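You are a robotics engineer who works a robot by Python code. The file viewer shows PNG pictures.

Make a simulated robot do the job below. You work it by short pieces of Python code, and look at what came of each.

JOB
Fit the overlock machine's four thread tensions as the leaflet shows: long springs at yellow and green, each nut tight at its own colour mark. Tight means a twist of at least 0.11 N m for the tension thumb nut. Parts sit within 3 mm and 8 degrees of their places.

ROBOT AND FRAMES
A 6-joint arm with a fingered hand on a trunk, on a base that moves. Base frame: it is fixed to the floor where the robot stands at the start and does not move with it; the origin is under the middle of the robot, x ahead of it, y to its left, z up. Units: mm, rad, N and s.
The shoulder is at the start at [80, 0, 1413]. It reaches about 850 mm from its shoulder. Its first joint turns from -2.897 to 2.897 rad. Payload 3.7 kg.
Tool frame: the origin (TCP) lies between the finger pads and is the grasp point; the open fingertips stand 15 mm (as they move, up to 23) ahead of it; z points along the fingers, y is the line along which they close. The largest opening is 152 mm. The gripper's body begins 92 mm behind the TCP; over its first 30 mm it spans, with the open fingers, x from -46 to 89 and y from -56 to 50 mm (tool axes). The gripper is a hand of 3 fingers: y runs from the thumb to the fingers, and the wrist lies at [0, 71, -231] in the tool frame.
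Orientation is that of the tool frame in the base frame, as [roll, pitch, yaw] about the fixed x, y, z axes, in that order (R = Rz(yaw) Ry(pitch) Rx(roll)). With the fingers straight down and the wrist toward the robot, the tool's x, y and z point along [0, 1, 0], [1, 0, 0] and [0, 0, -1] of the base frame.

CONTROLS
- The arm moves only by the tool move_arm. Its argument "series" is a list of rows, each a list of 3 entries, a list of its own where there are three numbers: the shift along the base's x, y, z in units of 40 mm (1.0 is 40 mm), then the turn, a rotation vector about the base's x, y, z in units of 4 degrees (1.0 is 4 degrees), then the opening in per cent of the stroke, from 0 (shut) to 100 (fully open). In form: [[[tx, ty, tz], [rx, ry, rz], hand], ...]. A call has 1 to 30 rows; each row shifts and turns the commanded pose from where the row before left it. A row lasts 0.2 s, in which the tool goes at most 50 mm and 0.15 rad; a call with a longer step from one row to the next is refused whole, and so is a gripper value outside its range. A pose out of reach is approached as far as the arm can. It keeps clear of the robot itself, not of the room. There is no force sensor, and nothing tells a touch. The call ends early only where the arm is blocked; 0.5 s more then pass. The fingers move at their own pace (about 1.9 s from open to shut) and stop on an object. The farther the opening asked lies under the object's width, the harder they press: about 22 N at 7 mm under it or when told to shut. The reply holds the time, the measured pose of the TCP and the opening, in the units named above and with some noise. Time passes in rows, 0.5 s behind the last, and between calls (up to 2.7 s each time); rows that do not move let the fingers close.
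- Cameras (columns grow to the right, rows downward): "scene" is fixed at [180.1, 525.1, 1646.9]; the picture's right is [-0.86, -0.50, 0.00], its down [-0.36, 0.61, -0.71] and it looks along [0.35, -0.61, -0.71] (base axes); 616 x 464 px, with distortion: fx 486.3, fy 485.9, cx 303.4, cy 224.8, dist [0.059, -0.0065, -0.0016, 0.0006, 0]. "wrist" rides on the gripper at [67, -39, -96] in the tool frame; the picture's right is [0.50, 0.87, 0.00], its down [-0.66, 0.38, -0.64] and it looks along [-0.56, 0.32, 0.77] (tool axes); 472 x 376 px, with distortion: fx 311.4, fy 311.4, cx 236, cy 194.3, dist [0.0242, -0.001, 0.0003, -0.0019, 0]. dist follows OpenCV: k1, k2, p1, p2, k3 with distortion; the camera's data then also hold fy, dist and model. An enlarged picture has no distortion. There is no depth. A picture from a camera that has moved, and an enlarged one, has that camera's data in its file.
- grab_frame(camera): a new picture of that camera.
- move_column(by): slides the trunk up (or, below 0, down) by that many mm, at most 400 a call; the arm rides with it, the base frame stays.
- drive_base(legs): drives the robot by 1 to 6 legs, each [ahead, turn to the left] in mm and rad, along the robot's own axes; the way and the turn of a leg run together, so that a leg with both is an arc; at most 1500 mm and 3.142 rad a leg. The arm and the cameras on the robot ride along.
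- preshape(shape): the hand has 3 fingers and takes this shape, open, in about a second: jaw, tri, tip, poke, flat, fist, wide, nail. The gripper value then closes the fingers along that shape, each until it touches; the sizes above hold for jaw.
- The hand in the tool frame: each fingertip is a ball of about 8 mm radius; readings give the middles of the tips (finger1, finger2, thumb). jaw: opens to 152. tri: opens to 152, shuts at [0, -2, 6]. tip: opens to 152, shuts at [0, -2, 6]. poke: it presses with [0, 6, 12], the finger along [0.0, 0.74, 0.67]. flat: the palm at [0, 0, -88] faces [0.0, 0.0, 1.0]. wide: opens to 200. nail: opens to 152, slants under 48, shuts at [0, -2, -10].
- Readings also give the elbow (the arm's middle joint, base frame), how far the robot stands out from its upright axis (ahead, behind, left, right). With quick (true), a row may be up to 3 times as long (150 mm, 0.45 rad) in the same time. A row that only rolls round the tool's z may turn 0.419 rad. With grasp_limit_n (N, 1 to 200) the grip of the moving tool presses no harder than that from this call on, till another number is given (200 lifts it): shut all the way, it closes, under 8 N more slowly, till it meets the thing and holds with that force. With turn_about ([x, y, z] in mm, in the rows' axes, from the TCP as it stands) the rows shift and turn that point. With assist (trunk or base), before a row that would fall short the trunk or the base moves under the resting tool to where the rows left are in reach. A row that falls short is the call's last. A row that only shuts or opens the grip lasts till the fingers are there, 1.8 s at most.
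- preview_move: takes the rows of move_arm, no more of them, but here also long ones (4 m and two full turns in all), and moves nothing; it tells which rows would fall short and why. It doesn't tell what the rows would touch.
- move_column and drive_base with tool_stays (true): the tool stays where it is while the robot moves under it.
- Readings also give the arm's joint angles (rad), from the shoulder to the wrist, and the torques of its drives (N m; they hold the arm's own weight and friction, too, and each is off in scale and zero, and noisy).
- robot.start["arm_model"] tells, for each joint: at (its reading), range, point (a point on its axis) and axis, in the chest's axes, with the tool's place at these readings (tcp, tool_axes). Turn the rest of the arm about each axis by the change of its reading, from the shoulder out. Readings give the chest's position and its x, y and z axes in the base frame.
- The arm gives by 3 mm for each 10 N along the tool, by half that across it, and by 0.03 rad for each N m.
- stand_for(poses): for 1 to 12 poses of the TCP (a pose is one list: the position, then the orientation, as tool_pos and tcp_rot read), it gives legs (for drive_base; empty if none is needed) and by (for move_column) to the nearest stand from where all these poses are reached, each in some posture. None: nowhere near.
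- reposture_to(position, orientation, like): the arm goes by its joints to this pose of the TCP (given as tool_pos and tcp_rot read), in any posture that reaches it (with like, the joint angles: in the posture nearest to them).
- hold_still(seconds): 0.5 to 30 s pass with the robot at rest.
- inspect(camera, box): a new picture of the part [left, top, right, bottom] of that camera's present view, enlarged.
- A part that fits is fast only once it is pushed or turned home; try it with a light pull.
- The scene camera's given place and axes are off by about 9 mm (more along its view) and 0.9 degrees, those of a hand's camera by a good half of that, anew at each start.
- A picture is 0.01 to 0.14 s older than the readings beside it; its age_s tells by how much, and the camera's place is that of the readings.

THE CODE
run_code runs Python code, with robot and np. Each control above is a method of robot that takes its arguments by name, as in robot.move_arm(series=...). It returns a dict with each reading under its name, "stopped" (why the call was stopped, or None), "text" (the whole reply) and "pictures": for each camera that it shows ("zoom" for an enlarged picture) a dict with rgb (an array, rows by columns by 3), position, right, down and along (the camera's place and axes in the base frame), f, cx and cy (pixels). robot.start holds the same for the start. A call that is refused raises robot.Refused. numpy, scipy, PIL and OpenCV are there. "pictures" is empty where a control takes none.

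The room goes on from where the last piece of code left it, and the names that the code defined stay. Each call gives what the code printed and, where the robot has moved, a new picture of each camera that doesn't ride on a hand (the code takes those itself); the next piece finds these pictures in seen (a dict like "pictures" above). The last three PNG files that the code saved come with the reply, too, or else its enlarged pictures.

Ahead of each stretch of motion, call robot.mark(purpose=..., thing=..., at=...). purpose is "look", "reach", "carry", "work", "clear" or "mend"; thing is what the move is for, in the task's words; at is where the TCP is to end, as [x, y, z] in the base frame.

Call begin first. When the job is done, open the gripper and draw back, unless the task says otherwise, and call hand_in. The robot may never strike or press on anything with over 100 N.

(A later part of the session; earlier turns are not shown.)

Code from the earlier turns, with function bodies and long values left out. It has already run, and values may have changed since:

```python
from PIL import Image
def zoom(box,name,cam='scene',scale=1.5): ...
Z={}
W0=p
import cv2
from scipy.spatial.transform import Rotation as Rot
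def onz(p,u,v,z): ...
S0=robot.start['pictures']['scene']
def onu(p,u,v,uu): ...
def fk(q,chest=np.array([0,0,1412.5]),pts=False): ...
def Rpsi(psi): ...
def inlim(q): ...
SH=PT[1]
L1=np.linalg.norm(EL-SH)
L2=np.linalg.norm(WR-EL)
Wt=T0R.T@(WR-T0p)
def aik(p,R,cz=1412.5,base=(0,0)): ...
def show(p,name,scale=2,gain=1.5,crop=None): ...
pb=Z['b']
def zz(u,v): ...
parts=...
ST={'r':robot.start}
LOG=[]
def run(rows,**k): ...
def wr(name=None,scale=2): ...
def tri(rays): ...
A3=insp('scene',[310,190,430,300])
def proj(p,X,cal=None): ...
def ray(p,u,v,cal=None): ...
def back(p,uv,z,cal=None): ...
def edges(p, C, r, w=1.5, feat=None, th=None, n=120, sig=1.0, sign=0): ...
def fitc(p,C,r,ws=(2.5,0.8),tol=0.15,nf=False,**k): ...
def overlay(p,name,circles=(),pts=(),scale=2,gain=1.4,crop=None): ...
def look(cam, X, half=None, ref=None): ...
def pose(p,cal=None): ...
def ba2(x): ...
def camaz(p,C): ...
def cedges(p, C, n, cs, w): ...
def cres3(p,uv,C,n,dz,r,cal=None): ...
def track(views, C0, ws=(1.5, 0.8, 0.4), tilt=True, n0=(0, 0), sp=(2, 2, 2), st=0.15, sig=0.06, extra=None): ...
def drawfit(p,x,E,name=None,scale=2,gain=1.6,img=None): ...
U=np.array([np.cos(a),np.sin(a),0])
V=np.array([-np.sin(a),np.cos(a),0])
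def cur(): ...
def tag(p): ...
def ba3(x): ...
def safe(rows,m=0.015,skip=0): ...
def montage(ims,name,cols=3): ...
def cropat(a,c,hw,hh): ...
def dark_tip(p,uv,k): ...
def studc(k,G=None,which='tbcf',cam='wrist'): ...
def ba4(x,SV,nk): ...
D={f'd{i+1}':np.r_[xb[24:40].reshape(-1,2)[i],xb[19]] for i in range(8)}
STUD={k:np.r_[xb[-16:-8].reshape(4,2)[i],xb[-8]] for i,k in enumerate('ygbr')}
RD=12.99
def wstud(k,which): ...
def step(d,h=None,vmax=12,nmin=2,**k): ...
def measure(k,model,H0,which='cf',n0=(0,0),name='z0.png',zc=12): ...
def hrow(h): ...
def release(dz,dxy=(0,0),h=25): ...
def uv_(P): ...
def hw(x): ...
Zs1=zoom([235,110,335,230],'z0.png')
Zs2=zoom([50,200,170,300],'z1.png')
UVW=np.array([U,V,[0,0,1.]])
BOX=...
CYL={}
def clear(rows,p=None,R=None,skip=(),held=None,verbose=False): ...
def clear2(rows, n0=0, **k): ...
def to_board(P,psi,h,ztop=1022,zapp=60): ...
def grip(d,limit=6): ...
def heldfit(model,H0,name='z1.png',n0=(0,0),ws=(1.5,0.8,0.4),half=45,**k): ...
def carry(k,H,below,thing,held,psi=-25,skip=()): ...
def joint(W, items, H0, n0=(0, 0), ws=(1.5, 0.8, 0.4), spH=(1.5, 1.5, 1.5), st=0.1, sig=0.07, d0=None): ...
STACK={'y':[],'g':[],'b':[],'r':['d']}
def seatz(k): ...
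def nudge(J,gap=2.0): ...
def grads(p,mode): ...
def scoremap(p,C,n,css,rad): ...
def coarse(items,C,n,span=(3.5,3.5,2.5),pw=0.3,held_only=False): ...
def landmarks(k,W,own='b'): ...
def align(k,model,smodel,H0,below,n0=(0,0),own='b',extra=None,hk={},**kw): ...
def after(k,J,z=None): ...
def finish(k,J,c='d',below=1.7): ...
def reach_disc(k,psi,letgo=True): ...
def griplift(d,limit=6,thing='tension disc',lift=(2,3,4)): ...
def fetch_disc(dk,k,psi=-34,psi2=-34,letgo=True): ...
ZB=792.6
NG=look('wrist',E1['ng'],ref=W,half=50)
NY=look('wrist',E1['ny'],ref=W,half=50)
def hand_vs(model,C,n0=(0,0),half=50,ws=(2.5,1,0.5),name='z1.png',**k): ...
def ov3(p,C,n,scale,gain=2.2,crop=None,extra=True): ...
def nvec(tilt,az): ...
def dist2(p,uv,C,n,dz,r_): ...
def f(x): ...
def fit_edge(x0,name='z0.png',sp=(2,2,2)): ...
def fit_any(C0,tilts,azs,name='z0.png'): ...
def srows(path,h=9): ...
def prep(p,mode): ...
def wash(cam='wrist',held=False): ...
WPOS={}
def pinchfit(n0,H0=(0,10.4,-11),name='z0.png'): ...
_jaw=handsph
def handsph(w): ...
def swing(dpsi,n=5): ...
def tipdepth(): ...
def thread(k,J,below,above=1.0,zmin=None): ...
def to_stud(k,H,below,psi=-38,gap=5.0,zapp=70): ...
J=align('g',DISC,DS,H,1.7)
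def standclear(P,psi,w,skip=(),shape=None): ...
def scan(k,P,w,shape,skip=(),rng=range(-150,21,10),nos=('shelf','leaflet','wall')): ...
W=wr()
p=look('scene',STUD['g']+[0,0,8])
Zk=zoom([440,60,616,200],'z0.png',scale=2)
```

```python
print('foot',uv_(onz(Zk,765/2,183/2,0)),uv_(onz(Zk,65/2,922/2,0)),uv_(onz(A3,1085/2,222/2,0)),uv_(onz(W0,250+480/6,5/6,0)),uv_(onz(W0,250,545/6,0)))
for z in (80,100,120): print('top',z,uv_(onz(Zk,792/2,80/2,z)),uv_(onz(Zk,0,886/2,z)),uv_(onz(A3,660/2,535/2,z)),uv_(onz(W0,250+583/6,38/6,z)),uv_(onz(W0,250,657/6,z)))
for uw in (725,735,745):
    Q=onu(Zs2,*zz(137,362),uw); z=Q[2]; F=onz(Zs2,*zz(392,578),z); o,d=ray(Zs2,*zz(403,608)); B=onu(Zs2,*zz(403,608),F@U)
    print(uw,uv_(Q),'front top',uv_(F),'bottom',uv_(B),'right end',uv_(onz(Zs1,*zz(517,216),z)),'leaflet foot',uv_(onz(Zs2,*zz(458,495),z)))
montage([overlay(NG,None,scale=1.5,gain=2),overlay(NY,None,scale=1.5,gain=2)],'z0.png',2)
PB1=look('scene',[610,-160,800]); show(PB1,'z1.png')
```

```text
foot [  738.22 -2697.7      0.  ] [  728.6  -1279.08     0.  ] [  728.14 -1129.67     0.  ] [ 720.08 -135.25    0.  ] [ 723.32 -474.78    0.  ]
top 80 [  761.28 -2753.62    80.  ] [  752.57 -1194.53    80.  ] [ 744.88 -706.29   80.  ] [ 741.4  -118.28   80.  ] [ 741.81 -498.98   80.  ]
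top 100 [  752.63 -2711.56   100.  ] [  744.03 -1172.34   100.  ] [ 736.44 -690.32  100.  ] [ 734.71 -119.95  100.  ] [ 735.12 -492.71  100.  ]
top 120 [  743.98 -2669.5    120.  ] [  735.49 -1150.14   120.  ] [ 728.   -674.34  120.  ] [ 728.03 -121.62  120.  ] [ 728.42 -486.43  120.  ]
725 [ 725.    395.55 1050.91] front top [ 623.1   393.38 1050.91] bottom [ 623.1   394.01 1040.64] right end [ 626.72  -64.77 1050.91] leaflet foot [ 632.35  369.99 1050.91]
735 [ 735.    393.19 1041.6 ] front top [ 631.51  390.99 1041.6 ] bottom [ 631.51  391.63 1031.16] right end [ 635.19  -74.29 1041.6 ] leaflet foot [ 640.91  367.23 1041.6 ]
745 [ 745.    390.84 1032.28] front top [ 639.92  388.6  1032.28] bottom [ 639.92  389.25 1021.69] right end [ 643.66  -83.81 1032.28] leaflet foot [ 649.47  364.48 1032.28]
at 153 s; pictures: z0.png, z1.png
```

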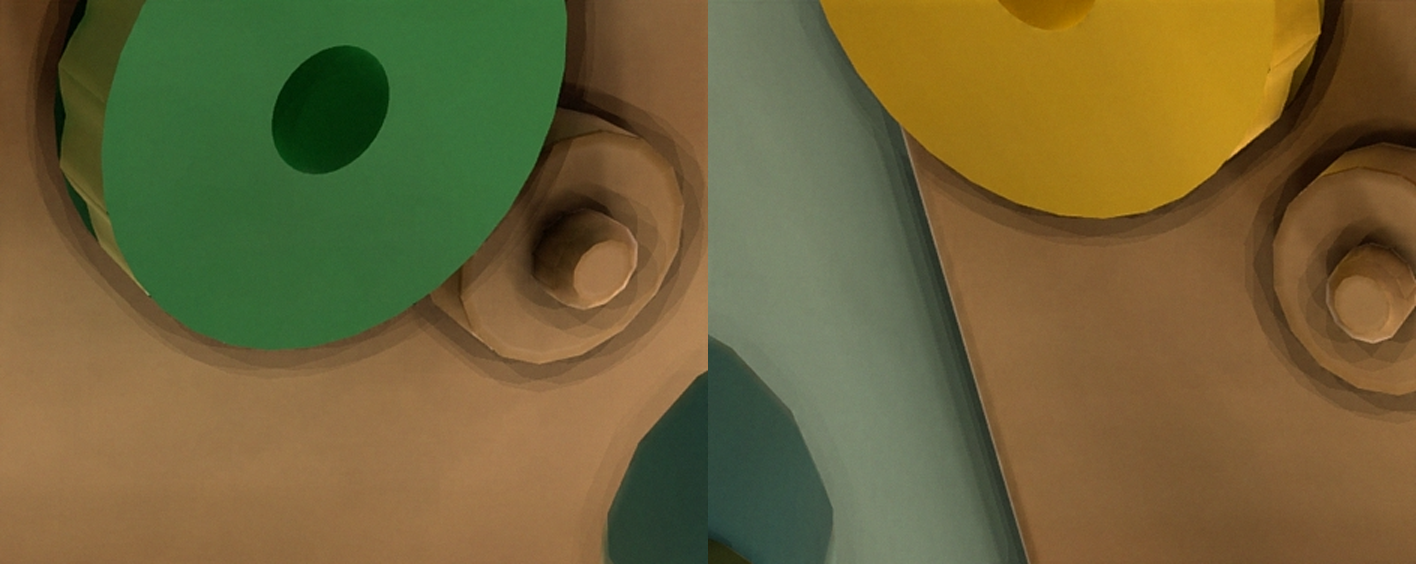

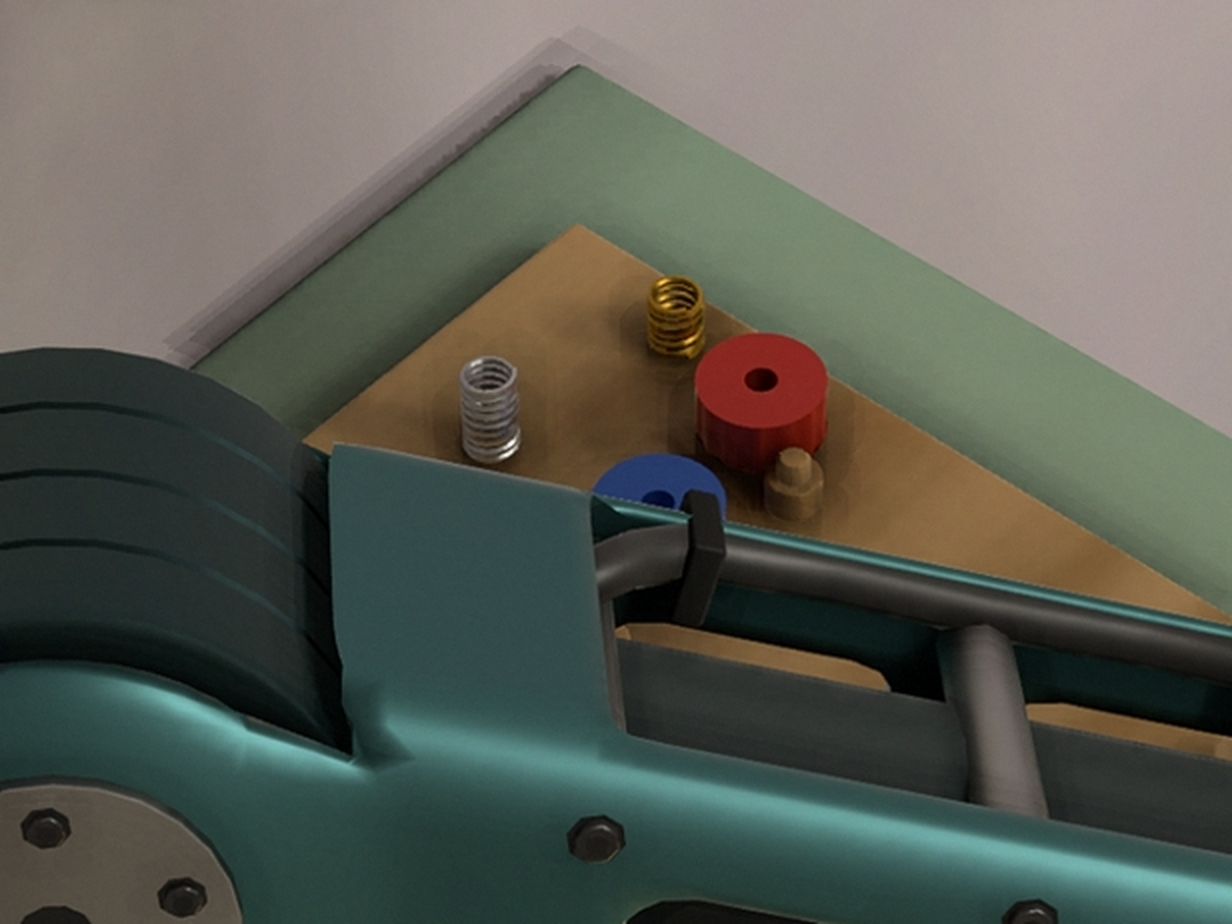

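```python
BOX['shelf']=([630,-78,1029],[740,395,1044]); BOX['leaflet']=([639,-60,1044],[740,372,1400]); BOX['wall']=([732,-2000,0],[900,2000,2000])
print('green nut hole',tri([ray(NG,330/1.5,110/1.5),ray(pb,*zz(*parts['ng']))]))
for z in (807,809,811):
    C,rr,uv=fitc(NG,np.r_[onz(NG,330/1.5,110/1.5,z)],3.3,ws=(0.8,0.4),tol=0.08); th=camaz(NG,C)+np.radians(np.arange(120,240,3)); uv2,st=edges(NG,C,14,1.5,th=th); print(z,C,rr,np.median(np.linalg.norm(back(NG,uv2,z)[:,:2]-C[:2],axis=1)))
    C=onz(pb,*zz(*parts['ng']),z); C,rr,uv=fitc(pb,C,14,ws=(2,1),tol=0.25,th=camaz(pb,C)+np.radians(np.arange(70,290,4))); print('  scene',C,rr)
PBall=Z['b']
a=overlay(PB1,None,scale=4,gain=2); montage([cropat(a,(490*2,410*2),150,170),cropat(a,(677*2,320*2),150,170),cropat(a,(762*2,420*2),170,200)],'z0.png',3)
for nm,top,bot in [('L2',(489,374),(491,443)),('S2',(676,294),(677,341))]:
    B=onz(PB1,bot[0]/2,bot[1]/2,ZB+0.5); o,d=ray(PB1,top[0]/2,top[1]/2); tt=(B[:2]-o[:2])@d[:2]/(d[:2]@d[:2]); print(nm,B,o+d*tt, 'outer dia',58/2/PB1['f']*((B-o)@pose(PB1)[1][:,2]))
print(onz(PB1,761/2,379/2,809),onz(PB1,794/2,502/2,ZB),onz(PB1,794/2,458/2,ZB+14))
```

```text
green nut hole (array([545.59, -86.68, 811.47]), [np.float64(0.02096300950893623), np.float64(0.02096300950900252)])
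807 [544.5  -88.05 807.  ] 3.4537698082216983 13.688534983797823
  scene [547.58 -90.02 807.  ] 13.437362604370549
809 [544.99 -87.42 809.  ] 3.408763838509878 13.510517556842746
  scene [546.71 -88.57 809.  ] 13.405292662928613
811 [545.48 -86.78 811.  ] 3.3637768035642233 13.331987109997371
  scene [545.84 -87.11 811.  ] 13.373158366045084
L2 [ 638.15 -157.5   793.1 ] [ 637.88 -157.68  813.16] outer dia 11.788994962847486
S2 [ 620.02 -201.32  793.1 ] [ 620.04 -201.31  806.82] outer dia 11.993350564174365
[ 591.73 -186.97  809.  ] [ 576.75 -174.09  792.6 ] [ 576.23 -173.15  806.6 ]
at 153 s; pictures: z0.png
```

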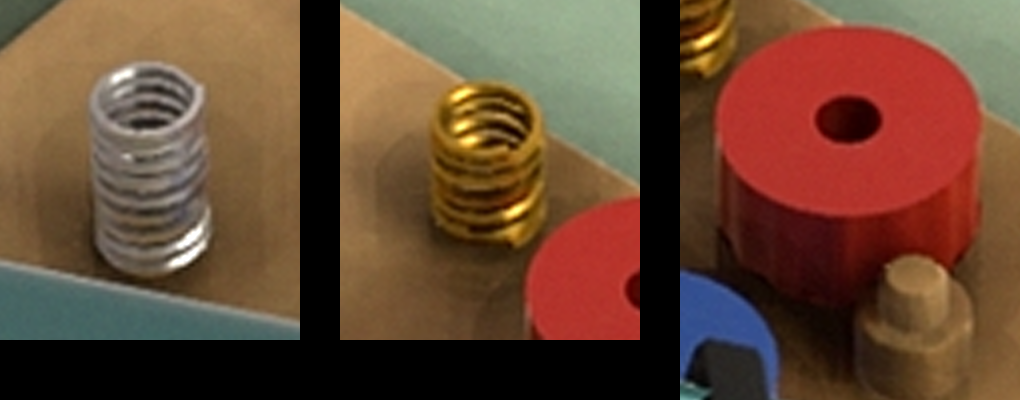

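```python
def armpts(q,ch,R6=31,h6=30,Rl=27):
    p,R,P,A=fk(np.array(q),np.array(ch),True); w=P[4]; a6=A[4]; a7=A[5]; a5=A[3]
    th=np.arange(24)*np.pi/12; out=[]
    e1=a7; e2=np.cross(a6,a7)
    for s in (-h6,0,h6): out.append(w+a6*s+R6*(np.outer(np.cos(th),e1)+np.outer(np.sin(th),e2)))
    for d in (25,50,75): out.append(w+a7*d+(Rl+5*(d<60))*(np.outer(np.cos(th),a6)+np.outer(np.sin(th),e2)))
    e3=np.cross(a6,a5)
    for d in (40,100,170): out.append(w-a5*d+36*(np.outer(np.cos(th),a6)+np.outer(np.sin(th),e3)))
    return np.concatenate(out)
def drawarm(p,r,name):
    a=overlay(p,None,scale=2,gain=1.8)
    for i,q in enumerate(proj(p,armpts(r['joint angles'],r['chest position']))): cv2.circle(a,tuple(int(v) for v in q*2),2,[(255,255,0),(255,0,0),(0,255,255)][i//72],-1)
    Image.fromarray(a).save(name)
r=ST['r']; w=fk(np.array(r['joint angles']),np.array(r['chest position']),True)[2][4]
drawarm(look('scene',w,half=70),r,'z0.png')
r1=LOG[0]; drawarm(A3,r1,'z1.png')
r5=[x for x in LOG if abs(x['time_s']-17.5)<0.05][0]; drawarm(Zs1,r5,'z2.png')
```

```text
at 153 s; pictures: z0.png, z1.png, z2.png
```

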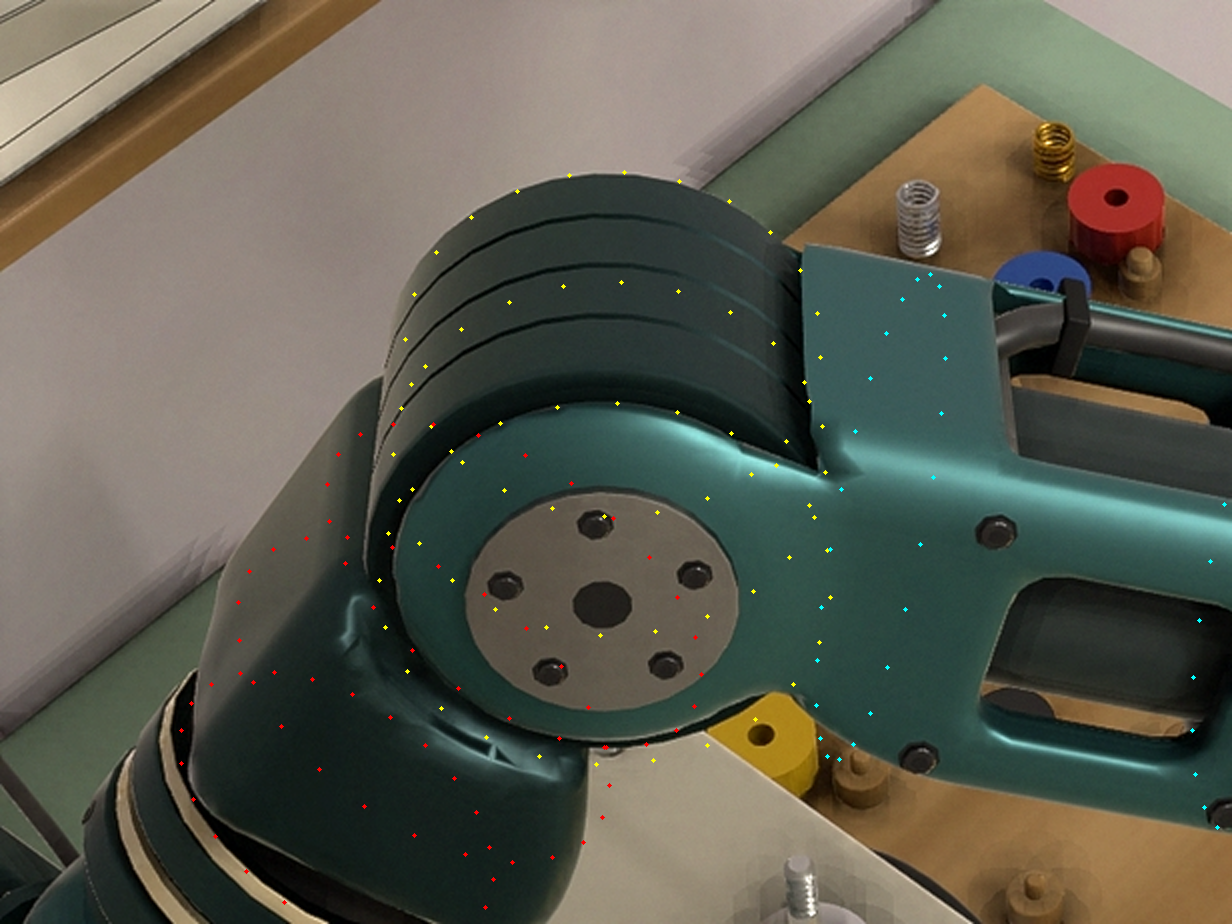

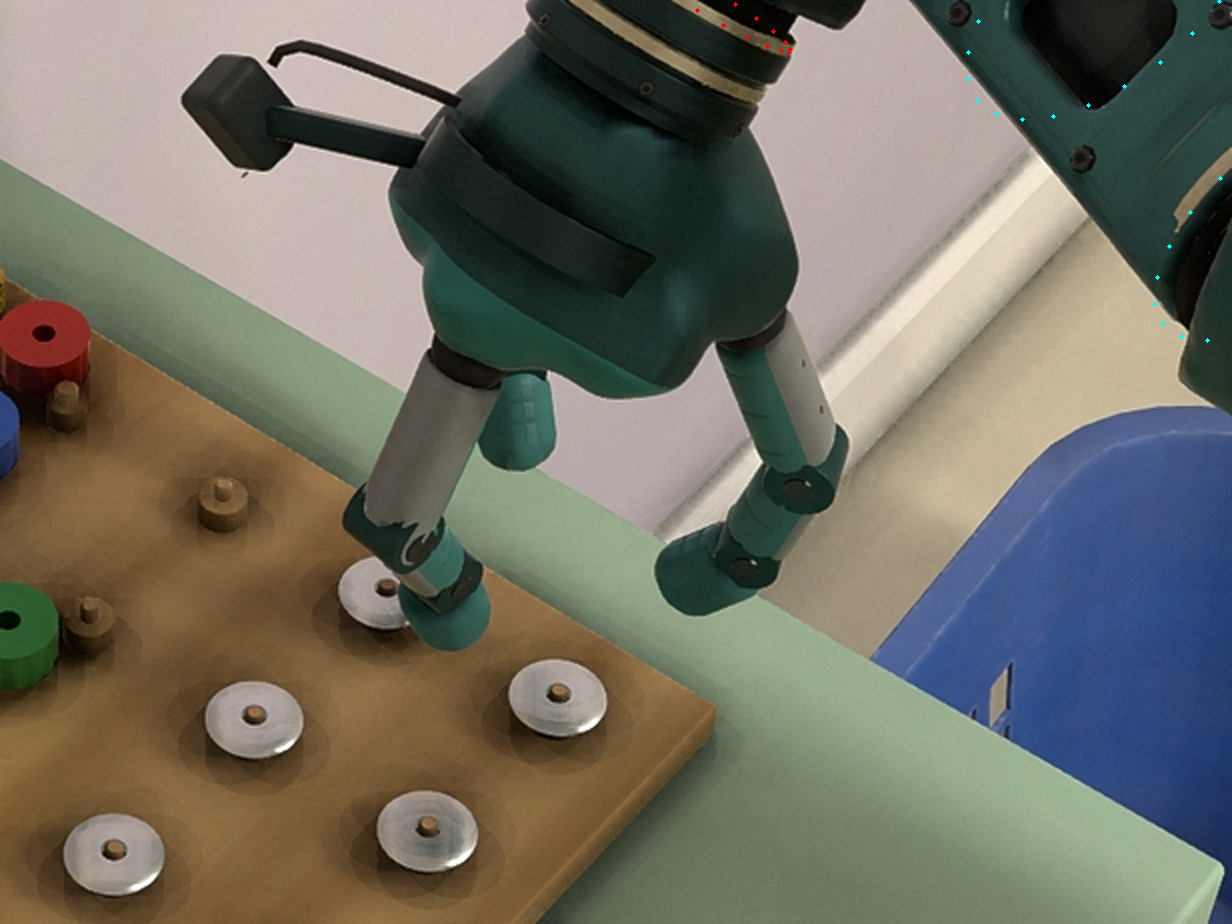

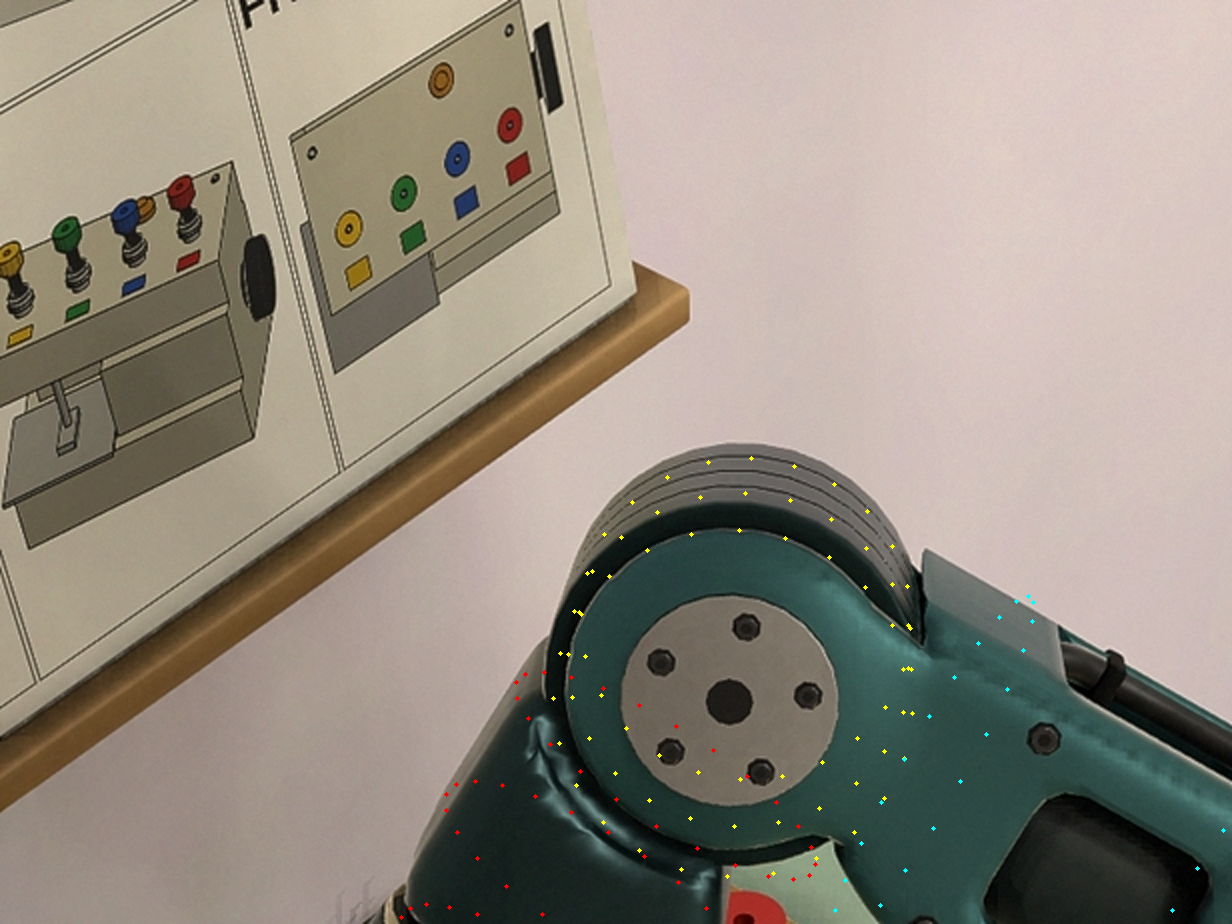

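```python
du=(D['d5']-D['d1']+D['d8']-D['d4'])/2
for i in range(8):
    Q=D[f'd{5+i%4}']+du*(1+i//4); CYL[f'peg{i}']=(Q[0],Q[1],7.0 if i<4 else 5.5,801); CYL[f'pin{i}']=(Q[0],Q[1],2.6 if i<4 else 3.3,807)
NP={}
for k in ['nr','nb','ng','ny']:
    C=onz(pb,*zz(*parts[k]),811.3); NP[k]=C; CYL[k]=(C[0],C[1],14,811.3)
SPR={'L1':onz(pb,*zz(268.5,356),ZB+0.5),'L2':np.array([638.1,-157.5,793.1]),'S1':onz(pb,*zz(197,236),ZB+0.5),'S2':np.array([620.0,-201.3,793.1])}
SL={'L':21.0,'S':14.0}
for k in SPR: CYL[k]=(SPR[k][0],SPR[k][1],6,ZB+SL[k[0]]); print(k,SPR[k])
def boxd(X,names):
    Y=X@UVW.T; return {n:np.linalg.norm(np.maximum(0,np.maximum(np.array(BOX[n][0])-Y,Y-np.array(BOX[n][1]))),axis=1).min() for n in names}
def armclear(p,R,cz,sol=0):
    so=aik(p,R,cz)
    if not so: return -9,-99
    X=armpts(so[sol],[0,0,cz],34,31,30); return inlim(so[sol]),min(boxd(X,('shelf','leaflet','wall','head')).values())
def scan2(k,P,w,skip=(),rng=range(-160,31,5),dreach=25):
    out=[]
    for psi in rng:
        o=standclear(P,psi,w,(k,)+tuple(skip),'jaw'); m=min((v,n) for n,v in o.items() if n not in ('shelf','leaflet'))
        wv=np.array(P)+Rpsi(psi)@Wt-[80,0,0]; hd=np.hypot(*wv[:2])
        if hd>L1+L2-dreach: continue
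        cz=min(1441,wv[2]+np.sqrt((L1+L2-dreach)**2-hd**2)); lim,sc=armclear(np.array(P,float),Rpsi(psi),cz)
        if m[0]>-2.5 and sc>0: out.append(f'{psi}:[{m[0]:.1f} {m[1]} sh{sc:.0f} j{lim:.2f} cz{cz:.0f}]')
    print(k,' '.join(out),'\n')
scan2('w1',np.r_[WPOS['w1'][:2],807],29)
scan2('w4',np.r_[WPOS['w4'][:2],807],29)
scan2('w3',np.r_[WPOS['w3'][:2],807],28)
scan2('w2',np.r_[WPOS['w2'][:2],807],28,skip=('w3',))
WS=('w1','w2','w3','w4')
for k in SPR: scan2(k,np.r_[SPR[k][:2],ZB+SL[k[0]]-4+6],22,skip=WS+(('L1','L2') if k[0]=='S' else ()))
for k in NP: scan2(k,np.r_[NP[k][:2],812],35,skip=WS+tuple(SPR))
```

```text
L1 [598.84 -22.71 793.1 ]
L2 [ 638.1 -157.5  793.1]
S1 [664.86 -64.71 793.1 ]
S2 [ 620.  -201.3  793.1]
w1 -120:[-2.4 peg2 sh86 j0.66 cz1441] -115:[-0.3 peg2 sh90 j0.53 cz1441] -110:[1.8 peg2 sh93 j0.39 cz1441] -105:[3.9 peg2 sh96 j0.24 cz1441] -100:[5.9 peg2 sh98 j0.08 cz1441] -95:[6.9 pd8 sh100 j-0.08 cz1441] -90:[5.7 qd8 sh103 j-0.04 cz1441] -85:[5.0 qd8 sh105 j0.12 cz1441] -80:[4.3 peg2 sh107 j0.28 cz1441] -75:[2.2 peg2 sh106 j0.42 cz1441] -70:[0.1 peg2 sh105 j0.56 cz1441] -65:[-2.0 peg2 sh104 j0.69 cz1441] 0:[-2.4 peg2 sh55 j0.46 cz1395] 5:[-0.3 peg2 sh49 j0.39 cz1387] 10:[1.8 peg2 sh44 j0.33 cz1380] 15:[3.9 peg2 sh39 j0.27 cz1372] 20:[5.9 peg2 sh34 j0.21 cz1364] 25:[6.9 pd8 sh29 j0.15 cz1356] 30:[5.7 qd8 sh25 j0.10 cz1348] 

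w4 -115:[10.4 wall sh1 j0.43 cz1302] -110:[9.4 wall sh2 j0.32 cz1306] -105:[8.8 wall sh3 j0.20 cz1310] -100:[8.0 wall sh3 j0.07 cz1312] -95:[1.3 wall sh3 j-0.06 cz1314] 

w3 -105:[-1.2 nb sh6 j-0.05 cz1332] -100:[1.0 nb sh6 j-0.09 cz1332] -95:[3.5 nb sh6 j0.05 cz1331] -90:[-1.5 wall sh5 j0.18 cz1329] 

w2 -145:[-1.2 ng sh22 j0.78 cz1363] -140:[1.1 ng sh24 j0.78 cz1370] -135:[0.6 peg5 sh26 j0.77 cz1376] -130:[-1.3 peg5 sh28 j0.67 cz1381] -25:[-1.2 ng sh3 j0.52 cz1305] 

L1 -120:[-2.0 pin7 sh41 j0.65 cz1406] -115:[-0.4 pin7 sh42 j0.53 cz1409] -110:[1.3 pin7 sh42 j0.40 cz1412] -105:[1.6 ny sh42 j0.26 cz1415] -100:[1.3 ny sh42 j0.10 cz1416] -95:[1.3 ny sh43 j-0.06 cz1417] -90:[1.2 ny sh42 j-0.06 cz1417] -85:[1.3 ny sh42 j0.10 cz1416] -80:[1.3 ny sh41 j0.26 cz1415] -75:[1.5 ny sh41 j0.40 cz1413] -70:[2.1 ny sh40 j0.53 cz1410] -65:[1.3 pin7 sh39 j0.65 cz1406] -60:[-0.4 pin7 sh37 j0.76 cz1401] -55:[-2.0 pin7 sh34 j0.78 cz1396] 

L2  

S1  

S2 -130:[0.9 nr sh2 j0.37 cz1319] -125:[2.8 nr sh5 j0.25 cz1323] -120:[4.6 nr sh6 j0.12 cz1326] -115:[3.3 nr sh6 j-0.02 cz1327] -110:[1.5 nr sh6 j-0.13 cz1328] -105:[-0.4 nr sh6 j0.01 cz1327] -100:[-2.3 nr sh6 j0.14 cz1325] 

nr -160:[0.5 nb sh9 j0.78 cz1339] -155:[-2.0 nb sh11 j0.78 cz1348] -85:[-1.5 pin4 sh26 j0.55 cz1372] -80:[-2.3 pin4 sh25 j0.65 cz1367] -55:[-2.1 pin4 sh21 j0.78 cz1331] -50:[-1.1 pin4 sh19 j0.72 cz1321] -45:[0.1 pin4 sh18 j0.65 cz1310] -40:[0.5 nb sh17 j0.57 cz1298] -35:[-2.0 nb sh15 j0.50 cz1285] 

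nb -145:[-1.0 nr sh20 j0.78 cz1373] -140:[-0.3 pin5 sh23 j0.76 cz1379] -25:[-1.0 nr sh4 j0.44 cz1294] -20:[-0.3 pin5 sh1 j0.37 cz1280] 

ng -160:[8.4 peg1 sh66 j0.78 cz1421] -155:[8.1 peg2 sh69 j0.78 cz1428] -150:[5.9 peg2 sh72 j0.78 cz1434] -145:[3.7 peg2 sh74 j0.78 cz1439] -140:[1.8 peg2 sh75 j0.80 cz1441] -135:[0.0 peg2 sh77 j0.84 cz1441] -130:[-1.4 peg2 sh78 j0.74 cz1441] -125:[-2.3 peg2 sh79 j0.61 cz1441] -70:[-1.8 peg1 sh78 j0.77 cz1441] -65:[-0.4 peg1 sh76 j0.83 cz1441] -60:[1.2 peg1 sh75 j0.80 cz1441] -55:[2.9 peg1 sh73 j0.78 cz1438] -50:[4.7 peg1 sh72 j0.78 cz1433] -45:[6.5 peg1 sh69 j0.78 cz1427] -40:[8.4 peg1 sh65 j0.78 cz1420] -35:[8.1 peg2 sh62 j0.78 cz1413] -30:[5.9 peg2 sh59 j0.72 cz1406] -25:[3.7 peg2 sh56 j0.65 cz1398] -20:[1.8 peg2 sh50 j0.58 cz1390] -15:[0.0 peg2 sh45 j0.51 cz1381] -10:[-1.4 peg2 sh39 j0.44 cz1373] -5:[-2.3 peg2 sh34 j0.38 cz1364] 

ny -160:[1.0 peg3 sh37 j0.66 cz1375] -155:[-0.6 peg3 sh37 j0.73 cz1383] -150:[-1.9 peg3 sh38 j0.78 cz1391] -100:[-1.9 peg3 sh55 j0.27 cz1439] -95:[-0.6 peg3 sh57 j0.11 cz1440] -90:[1.0 peg3 sh59 j-0.07 cz1441] -85:[2.7 peg3 sh62 j-0.04 cz1441] -80:[4.5 peg3 sh64 j0.14 cz1440] -75:[6.3 peg3 sh66 j0.30 cz1439] -70:[8.1 peg3 sh69 j0.45 cz1437] -65:[9.9 peg3 sh68 j0.59 cz1434] -60:[8.1 peg3 sh66 j0.71 cz1431] -55:[6.3 peg3 sh65 j0.78 cz1427] -50:[4.5 peg3 sh62 j0.78 cz1422] -45:[2.7 peg3 sh59 j0.78 cz1417] -40:[1.0 peg3 sh56 j0.78 cz1411] -35:[-0.6 peg3 sh53 j0.78 cz1404] -30:[-1.9 peg3 sh50 j0.78 cz1397]
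at 153 s; pictures: none, as the robot has not moved
```

```python
def Rlean(psi,lean): return Rot.from_rotvec(-V*np.radians(lean)).as_matrix()@Rpsi(psi)
print(Rlean(-100,5)@[0,0,-1.]@U)
def nailsph(w):
    s=ST['r']['shape']; ST['r']['shape']='nail'; o=handsph(w); ST['r']['shape']=s; return o
def full(k,G_,psi,w,shape,lean,skip,dreach=25):
    R=Rlean(psi,lean); P=np.array(G_,float)-R@[0,0,6 if shape=='jaw' else -10]
    S,rad=_jaw(w) if shape=='jaw' else nailsph(w); S,rad=S[:-2],rad[:-2]; X=P+S@R.T; Y=X@UVW.T; o={}
    for n,(lo,hi) in BOX.items(): o[n]=(np.linalg.norm(np.maximum(0,np.maximum(np.array(lo)-Y,Y-np.array(hi))),axis=1)-rad).min()
    for n,(cx,cy,cr,zt) in CYL.items():
        if n not in skip and n!=k: o[n]=(np.hypot(np.maximum(0,np.hypot(X[:,0]-cx,X[:,1]-cy)-cr),np.maximum(0,X[:,2]-zt))-rad).min()
    m=min((v,n) for n,v in o.items() if n not in BOX); mb=min(o[n] for n in BOX)
    wv=P+R@Wt-[80,0,0]; hd=np.hypot(*wv[:2])
    if hd>L1+L2-dreach: return None
    cz=min(1441,wv[2]+np.sqrt((L1+L2-dreach)**2-hd**2)); lim,sc=armclear(P,R,cz); q7=aik(P,R,cz)[0][6]
    return m,min(mb,sc),lim,cz,'A' if q7>0 else 'B'
def scan3(k,G_,w,shape,lean,skip=(),rng=range(-165,-20,4),mb=-1.5):
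    out=[]
    for psi in rng:
        f=full(k,G_,psi,w,shape,lean,skip)
        if f and f[0][0]>mb and f[1]>2 and f[2]>0.03: out.append(f'{psi}{f[4]}[{f[0][0]:.1f}{f[0][1]} s{f[1]:.0f} cz{f[3]:.0f}]')
    print(k,shape,lean,' '.join(out))
for k,sk in [('w1',()),('w4',()),('w3',()),('w3',('w2',)),('w2',('w3',))]:
    for shape in ('jaw','nail'):
        for lean in (0,3): scan3(k,np.r_[WPOS[k][:2],801],28,shape,lean,sk)
    print()
for k in ['L2','S1','S2']:
    for shape,lean in [('jaw',4),('jaw',8),('nail',0),('nail',4)]: scan3(k,np.r_[SPR[k][:2],ZB+SL[k[0]]-4],22,shape,lean,WS+(('L1','L2') if k[0]=='S' else ()),mb=2)
```

```text
-0.08715574274765804
w1 jaw 0 -117B[-1.2peg2 s35 cz1441] -113B[0.5peg2 s34 cz1441] -109B[2.1peg2 s34 cz1441] -105B[3.8peg2 s35 cz1441] -101B[5.4peg2 s36 cz1441] -85A[5.4qd8 s46 cz1441] -81A[4.5peg2 s49 cz1441] -77A[2.9peg2 s52 cz1441] -73A[1.2peg2 s55 cz1441] -69A[-0.4peg2 s58 cz1441]
w1 jaw 3 -117B[-0.9peg2 s34 cz1441] -113B[0.7peg2 s33 cz1441] -109B[2.3peg2 s34 cz1441] -105B[3.9peg2 s35 cz1441] -101B[5.5peg2 s36 cz1441] -85A[4.2qd8 s46 cz1441] -81A[4.2qd8 s49 cz1441] -77A[3.0peg2 s52 cz1441] -73A[1.3peg2 s55 cz1441] -69A[-0.3peg2 s58 cz1441]
w1 nail 0 -109B[0.9pd7 s27 cz1441] -105B[3.5pd7 s28 cz1441] -101B[4.0pd8 s30 cz1441] -85A[-1.2pd8 s41 cz1441] -81A[-1.2pd8 s44 cz1441] -77A[-0.6pd8 s48 cz1441] -73A[0.6pd8 s52 cz1441] -69A[0.3peg2 s56 cz1441] -65A[-1.3peg2 s60 cz1441]
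w1 nail 3 -109B[0.8pd7 s27 cz1441] -105B[3.4pd7 s28 cz1441] -101B[3.9pd8 s30 cz1441] -85A[-1.3pd8 s41 cz1441] -81A[-1.3pd8 s44 cz1441] -77A[-0.7pd8 s48 cz1441] -73A[0.5pd8 s52 cz1441] -69A[0.3peg2 s56 cz1441] -65A[-1.3peg2 s59 cz1441]

w4 jaw 0 -109B[18.7S1 s2 cz1307] -105B[17.0S1 s3 cz1310] -101B[15.3S1 s3 cz1312]
w4 jaw 3 -133B[9.8L1 s4 cz1296] -129B[11.9L1 s7 cz1303] -125B[14.3L1 s8 cz1308] -121B[16.9L1 s8 cz1314] -117B[19.4L1 s8 cz1318] -113B[20.4S1 s8 cz1322] -109B[18.7S1 s8 cz1325] -105B[17.0S1 s8 cz1328] -101B[15.4S1 s8 cz1329]
w4 nail 0 -121B[14.2L1 s2 cz1278] -117B[14.2pin6 s4 cz1283] -113B[14.8pin6 s3 cz1288] -109B[16.0pin6 s3 cz1291] -105B[17.0S1 s2 cz1294]
w4 nail 3 -137B[0.6L1 s4 cz1271] -133B[3.4L1 s7 cz1278] -129B[6.5L1 s9 cz1285] -125B[9.8L1 s9 cz1291] -121B[13.0pin6 s8 cz1296] -117B[12.9pin6 s6 cz1301] -113B[13.4pin6 s5 cz1304] -109B[14.7pin6 s4 cz1308] -105B[16.5pin6 s4 cz1310] -101B[14.9S1 s4 cz1312]

w3 jaw 0 -93A[3.0L2 s2 cz1330]
w3 jaw 3 -137B[-0.9nb s5 cz1325] -93A[3.6L2 s8 cz1346] -89A[1.0L2 s4 cz1345]
w3 nail 0 -93A[3.8nb s2 cz1314]
w3 nail 3 -93A[2.7nb s8 cz1329] -89A[1.4L2 s3 cz1328]

w3 jaw 0 -93A[3.0L2 s2 cz1330]
w3 jaw 3 -137B[-0.9nb s5 cz1325] -93A[3.6L2 s8 cz1346] -89A[1.0L2 s4 cz1345]
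w3 nail 0 -93A[3.8nb s2 cz1314]
w3 nail 3 -93A[2.7nb s8 cz1329] -89A[1.4L2 s3 cz1328]

w2 jaw 0 -145B[-1.2ng s22 cz1363] -141B[0.6ng s24 cz1369] -137B[1.4peg5 s25 cz1374] -133B[-0.2peg5 s27 cz1378] -25A[-1.2ng s3 cz1305]
w2 jaw 3 -141B[-0.4ng s34 cz1383] -137B[1.3peg5 s36 cz1387] -133B[-0.3peg5 s38 cz1391] -21A[-0.4ng s9 cz1317]
w2 nail 0 -141B[-1.2ng s34 cz1353] -137B[-1.4peg6 s35 cz1358]
w2 nail 3 -137B[-1.5peg6 s43 cz1370]

L2 jaw 4 
L2 jaw 8 -101A[2.3nr s15 cz1367] -97A[3.8nr s15 cz1366] -93A[5.5nr s14 cz1365] -89A[6.3S2 s10 cz1363] -85A[6.2S2 s5 cz1360]
L2 nail 0 
L2 nail 4 
S1 jaw 4 -125B[25.4peg6 s3 cz1312] -121B[27.3peg6 s5 cz1317] -117B[29.4peg6 s5 cz1320] -113B[31.5peg6 s4 cz1324] -109B[33.8peg6 s3 cz1326] -105B[36.0peg6 s3 cz1328]
S1 jaw 8 -145B[14.2pin6 s5 cz1306] -141B[15.5pin6 s8 cz1313] -137B[17.3pin6 s9 cz1319] -133B[19.3pin6 s9 cz1324] -129B[21.6pin6 s10 cz1329] -125B[24.0peg6 s10 cz1333] -121B[26.0peg6 s10 cz1337] -117B[28.1peg6 s8 cz1340] -113B[30.3peg6 s7 cz1343] -109B[32.6peg6 s7 cz1345] -105B[34.3pin5 s6 cz1347]
S1 nail 0 
S1 nail 4 -129B[18.4pin6 s3 cz1289]
S2 jaw 4 -125B[2.7nr s10 cz1345] -121B[4.2nr s11 cz1347] -117B[4.0nr s11 cz1348]
S2 jaw 8 -125B[2.7nr s23 cz1363] -121B[4.2nr s25 cz1364] -117B[3.9nr s26 cz1365]
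S2 nail 0 -129B[2.3nr s6 cz1304] -125B[3.7nr s7 cz1307] -121B[5.2nr s8 cz1309] -117B[5.0nr s9 cz1311]
S2 nail 4 -129B[2.3nr s20 cz1325] -125B[3.8nr s20 cz1328] -121B[5.2nr s18 cz1329] -117B[4.2nb s16 cz1330]
at 153 s; pictures: none, as the robot has not moved
```

```python
import inspect as _I
S=robot.grab_frame(camera='scene')['pictures']['scene']
show(S,'z0.png',2,1.2)
p=look('scene',np.array([600,-90,795.]),half=75); show(p,'z1.png',2,1.3)
print(ST['r']['joint angles'], ST['r'].keys())
```

```text
[-0.527, 0.393, 0.0, 1.484, 0.258, -1.23, 2.751] dict_keys(['stopped', 'text', 'time_s', 'tool_pos', 'tcp_rot', 'gripper_width', 'shape', 'fingertips', 'joint angles', 'joint torques', 'elbow', "joints allow a turn about the tool's z of", 'trunk travel left (down, up)', 'robot x, y, heading', 'stands out', 'chest position', 'chest axes', 'pictures'])
at 153 s; pictures: z0.png, z1.png
```

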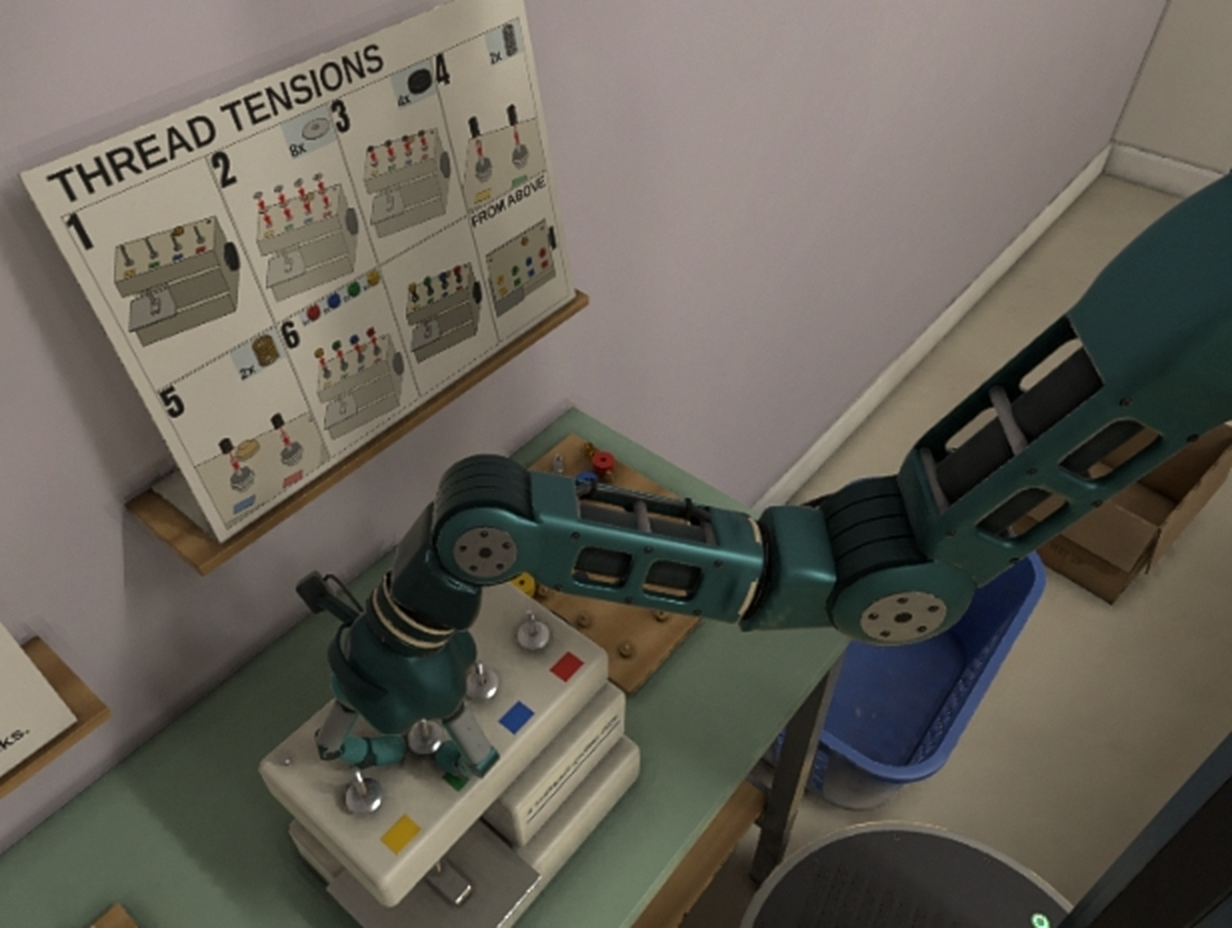

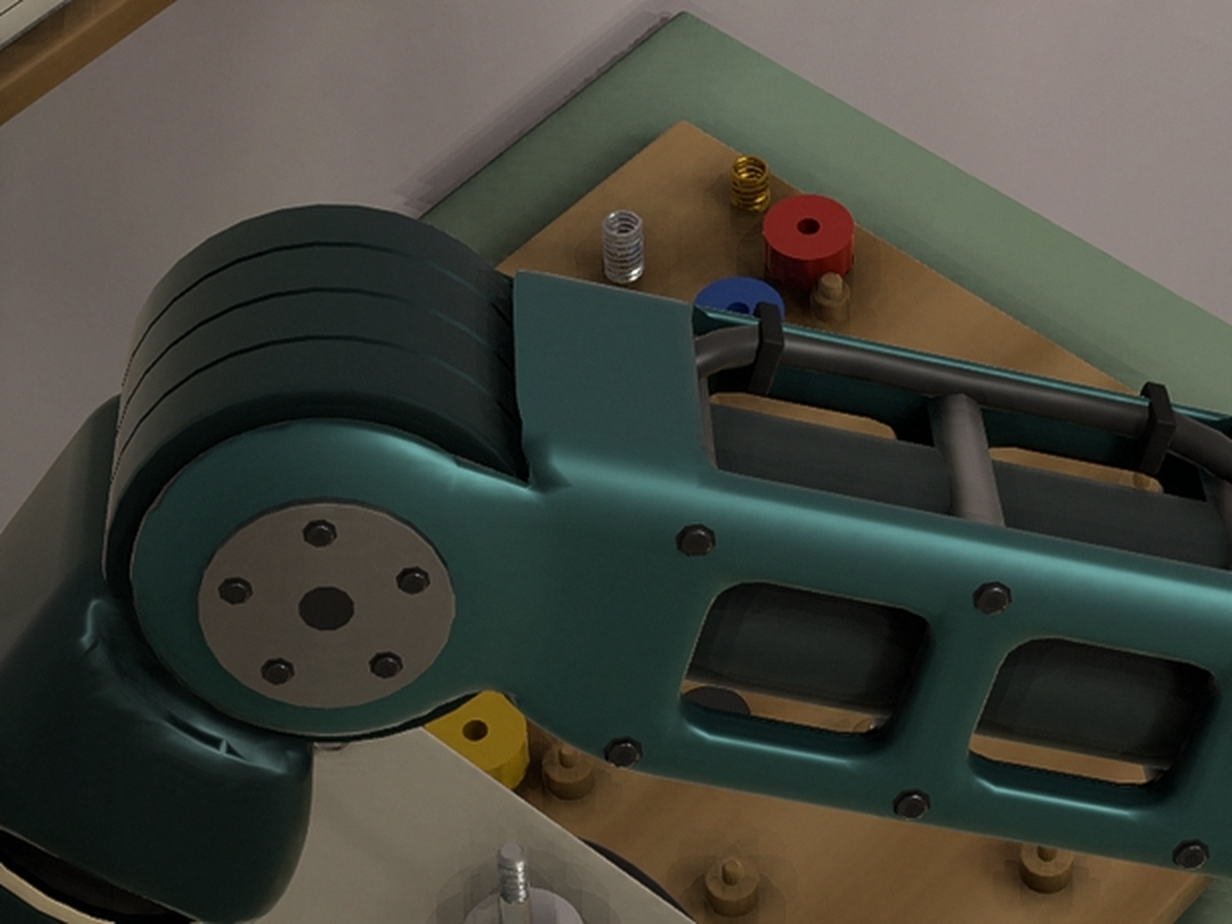

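```python
print(robot.start['arm_model'])
print(ST['r']['text'])
print(L1,L2,SH,Wt)
show(S0,'z0.png',2,1.3)
```

```text
{'at': [0.69691, 0.83968, 0.0, 0.6449, -0.47333, -2.0101, -0.78453], 'range': [[-2.86234, 2.86234], [-1.15192, 2.16421], [0.0, 0.0], [0.03491, 2.56563], [-2.86234, 2.86234], [-2.00713, 0.95993], [-3.00197, 3.00197]], 'point': [[80.0, 0.2, 98.3], [80.0, 0.2, 0.1], [138.4, -48.8, -68.3], [292.8, -178.0, -201.7], [354.4, -229.6, -243.8], [490.4, -343.4, -259.1], [445.4, -343.4, -312.7]], 'axis': [[0.0, -0.0001, -1.0], [-0.6418, -0.7669, 0.0001], [0.0, 0.0, 0.0], [-0.6418, -0.7669, 0.0001], [0.764, -0.6394, -0.0858], [-0.5412, -0.7076, 0.4542], [-0.6428, -0.0002, -0.7661]], 'slides': [False, False, False, False, False, False, False], 'tcp': [419.7, -343.4, -489.6], 'tool_axes': [[0.0, 1.0, -0.0002], [1.0, 0.0, 0.0], [0.0, -0.0002, -1.0]]}
time_s: 153.4
tool_pos: [488.5, 268.0, 953.2]
tcp_rot: [3.138, 0.003, -0.659]
gripper_width: 30.6
shape: nail
fingertips: [[20.1, 12.5, -9.8], [-19.8, 12.2, -9.6], [0.5, -25.1, -9.9]]
joint angles: [-0.527, 0.393, 0.0, 1.484, 0.258, -1.23, 2.751]
joint torques: [0.17, 13.19, 1.69, 6.09, 0.22, 0.49, 0.06]
elbow: [222.4, 81.3, 1137.7]
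joints allow a turn about the tool's z of: [0.175, -2.269]
trunk travel left (down, up): [-803.0, 37.0]
robot x, y, heading: [1.9, 0.4, -0.001]
stands out: [598.0, 268.0, 336.0, 304.0]
chest position: [0.0, -0.7, 1440.5]
chest axes: [[1.0, 0.0001, 0.0], [-0.0001, 1.0, 0.0], [0.0, 0.0, 1.0]]
343.16514974571646 264.00318179900785 [80.   0.2  0.1] [  -0.05   70.7  -230.5 ]
at 153 s; pictures: z0.png
```

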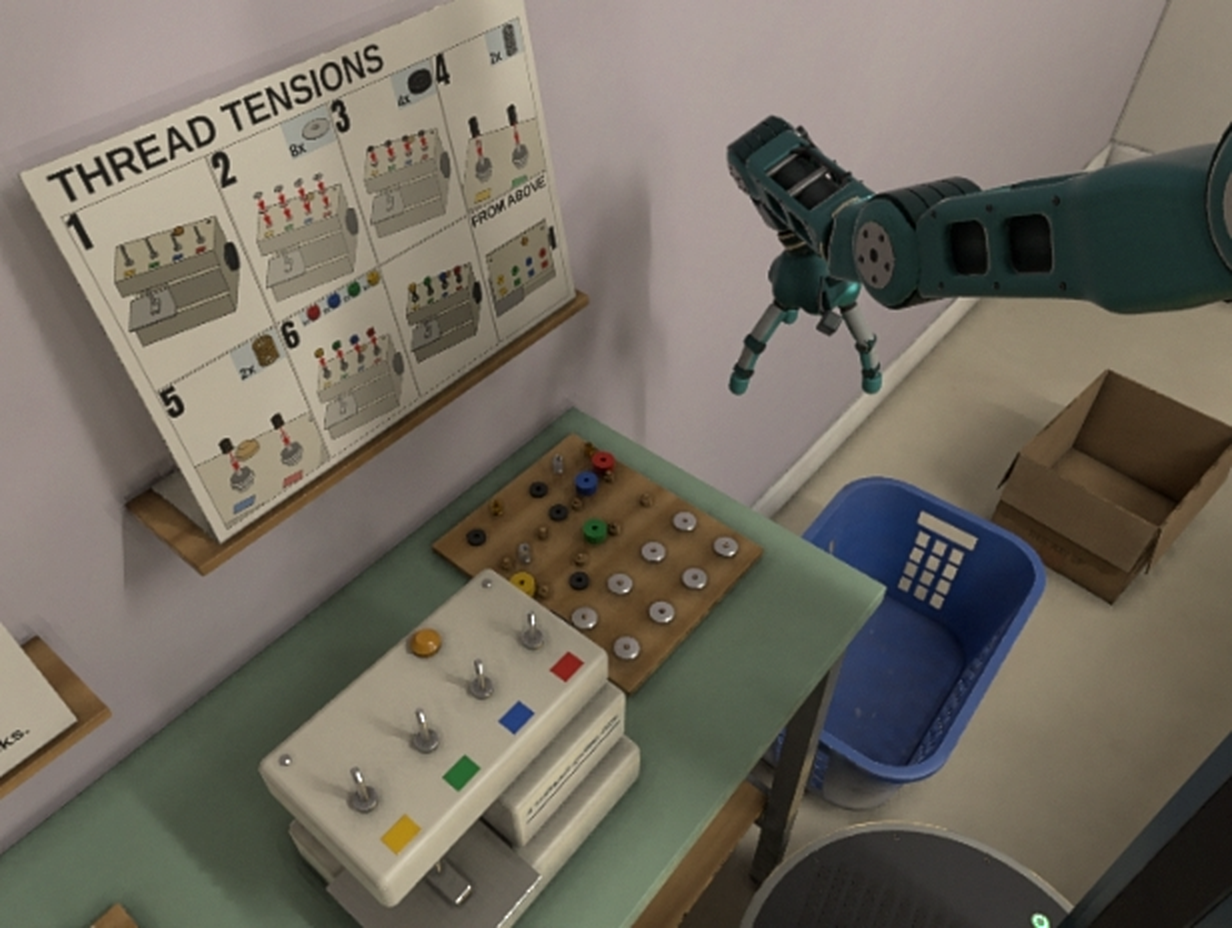

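```python
t,R=cur()
p=look('scene',t+[0,0,25],half=62)
a=overlay(p,None,scale=2,gain=1.7); b=a.copy()
S_,rad=nailsph(30.6); X=t+S_@R.T
for x,r in zip(X[:21],rad[:21]):
    c=proj(p,x)[0]; d=np.linalg.norm(x-np.array(p['position'])); rr=np.linalg.norm(proj(p,x+np.array(p['right'])*r)[0]-c)
    cv2.circle(b,tuple(int(v*2) for v in c),int(rr*2),(255,255,0),1)
Image.fromarray(a).save('z0.png'); Image.fromarray(b).save('z1.png')
W=wr('z2.png',2)
```

```text
at 153 s; pictures: z0.png, z1.png, z2.png
```

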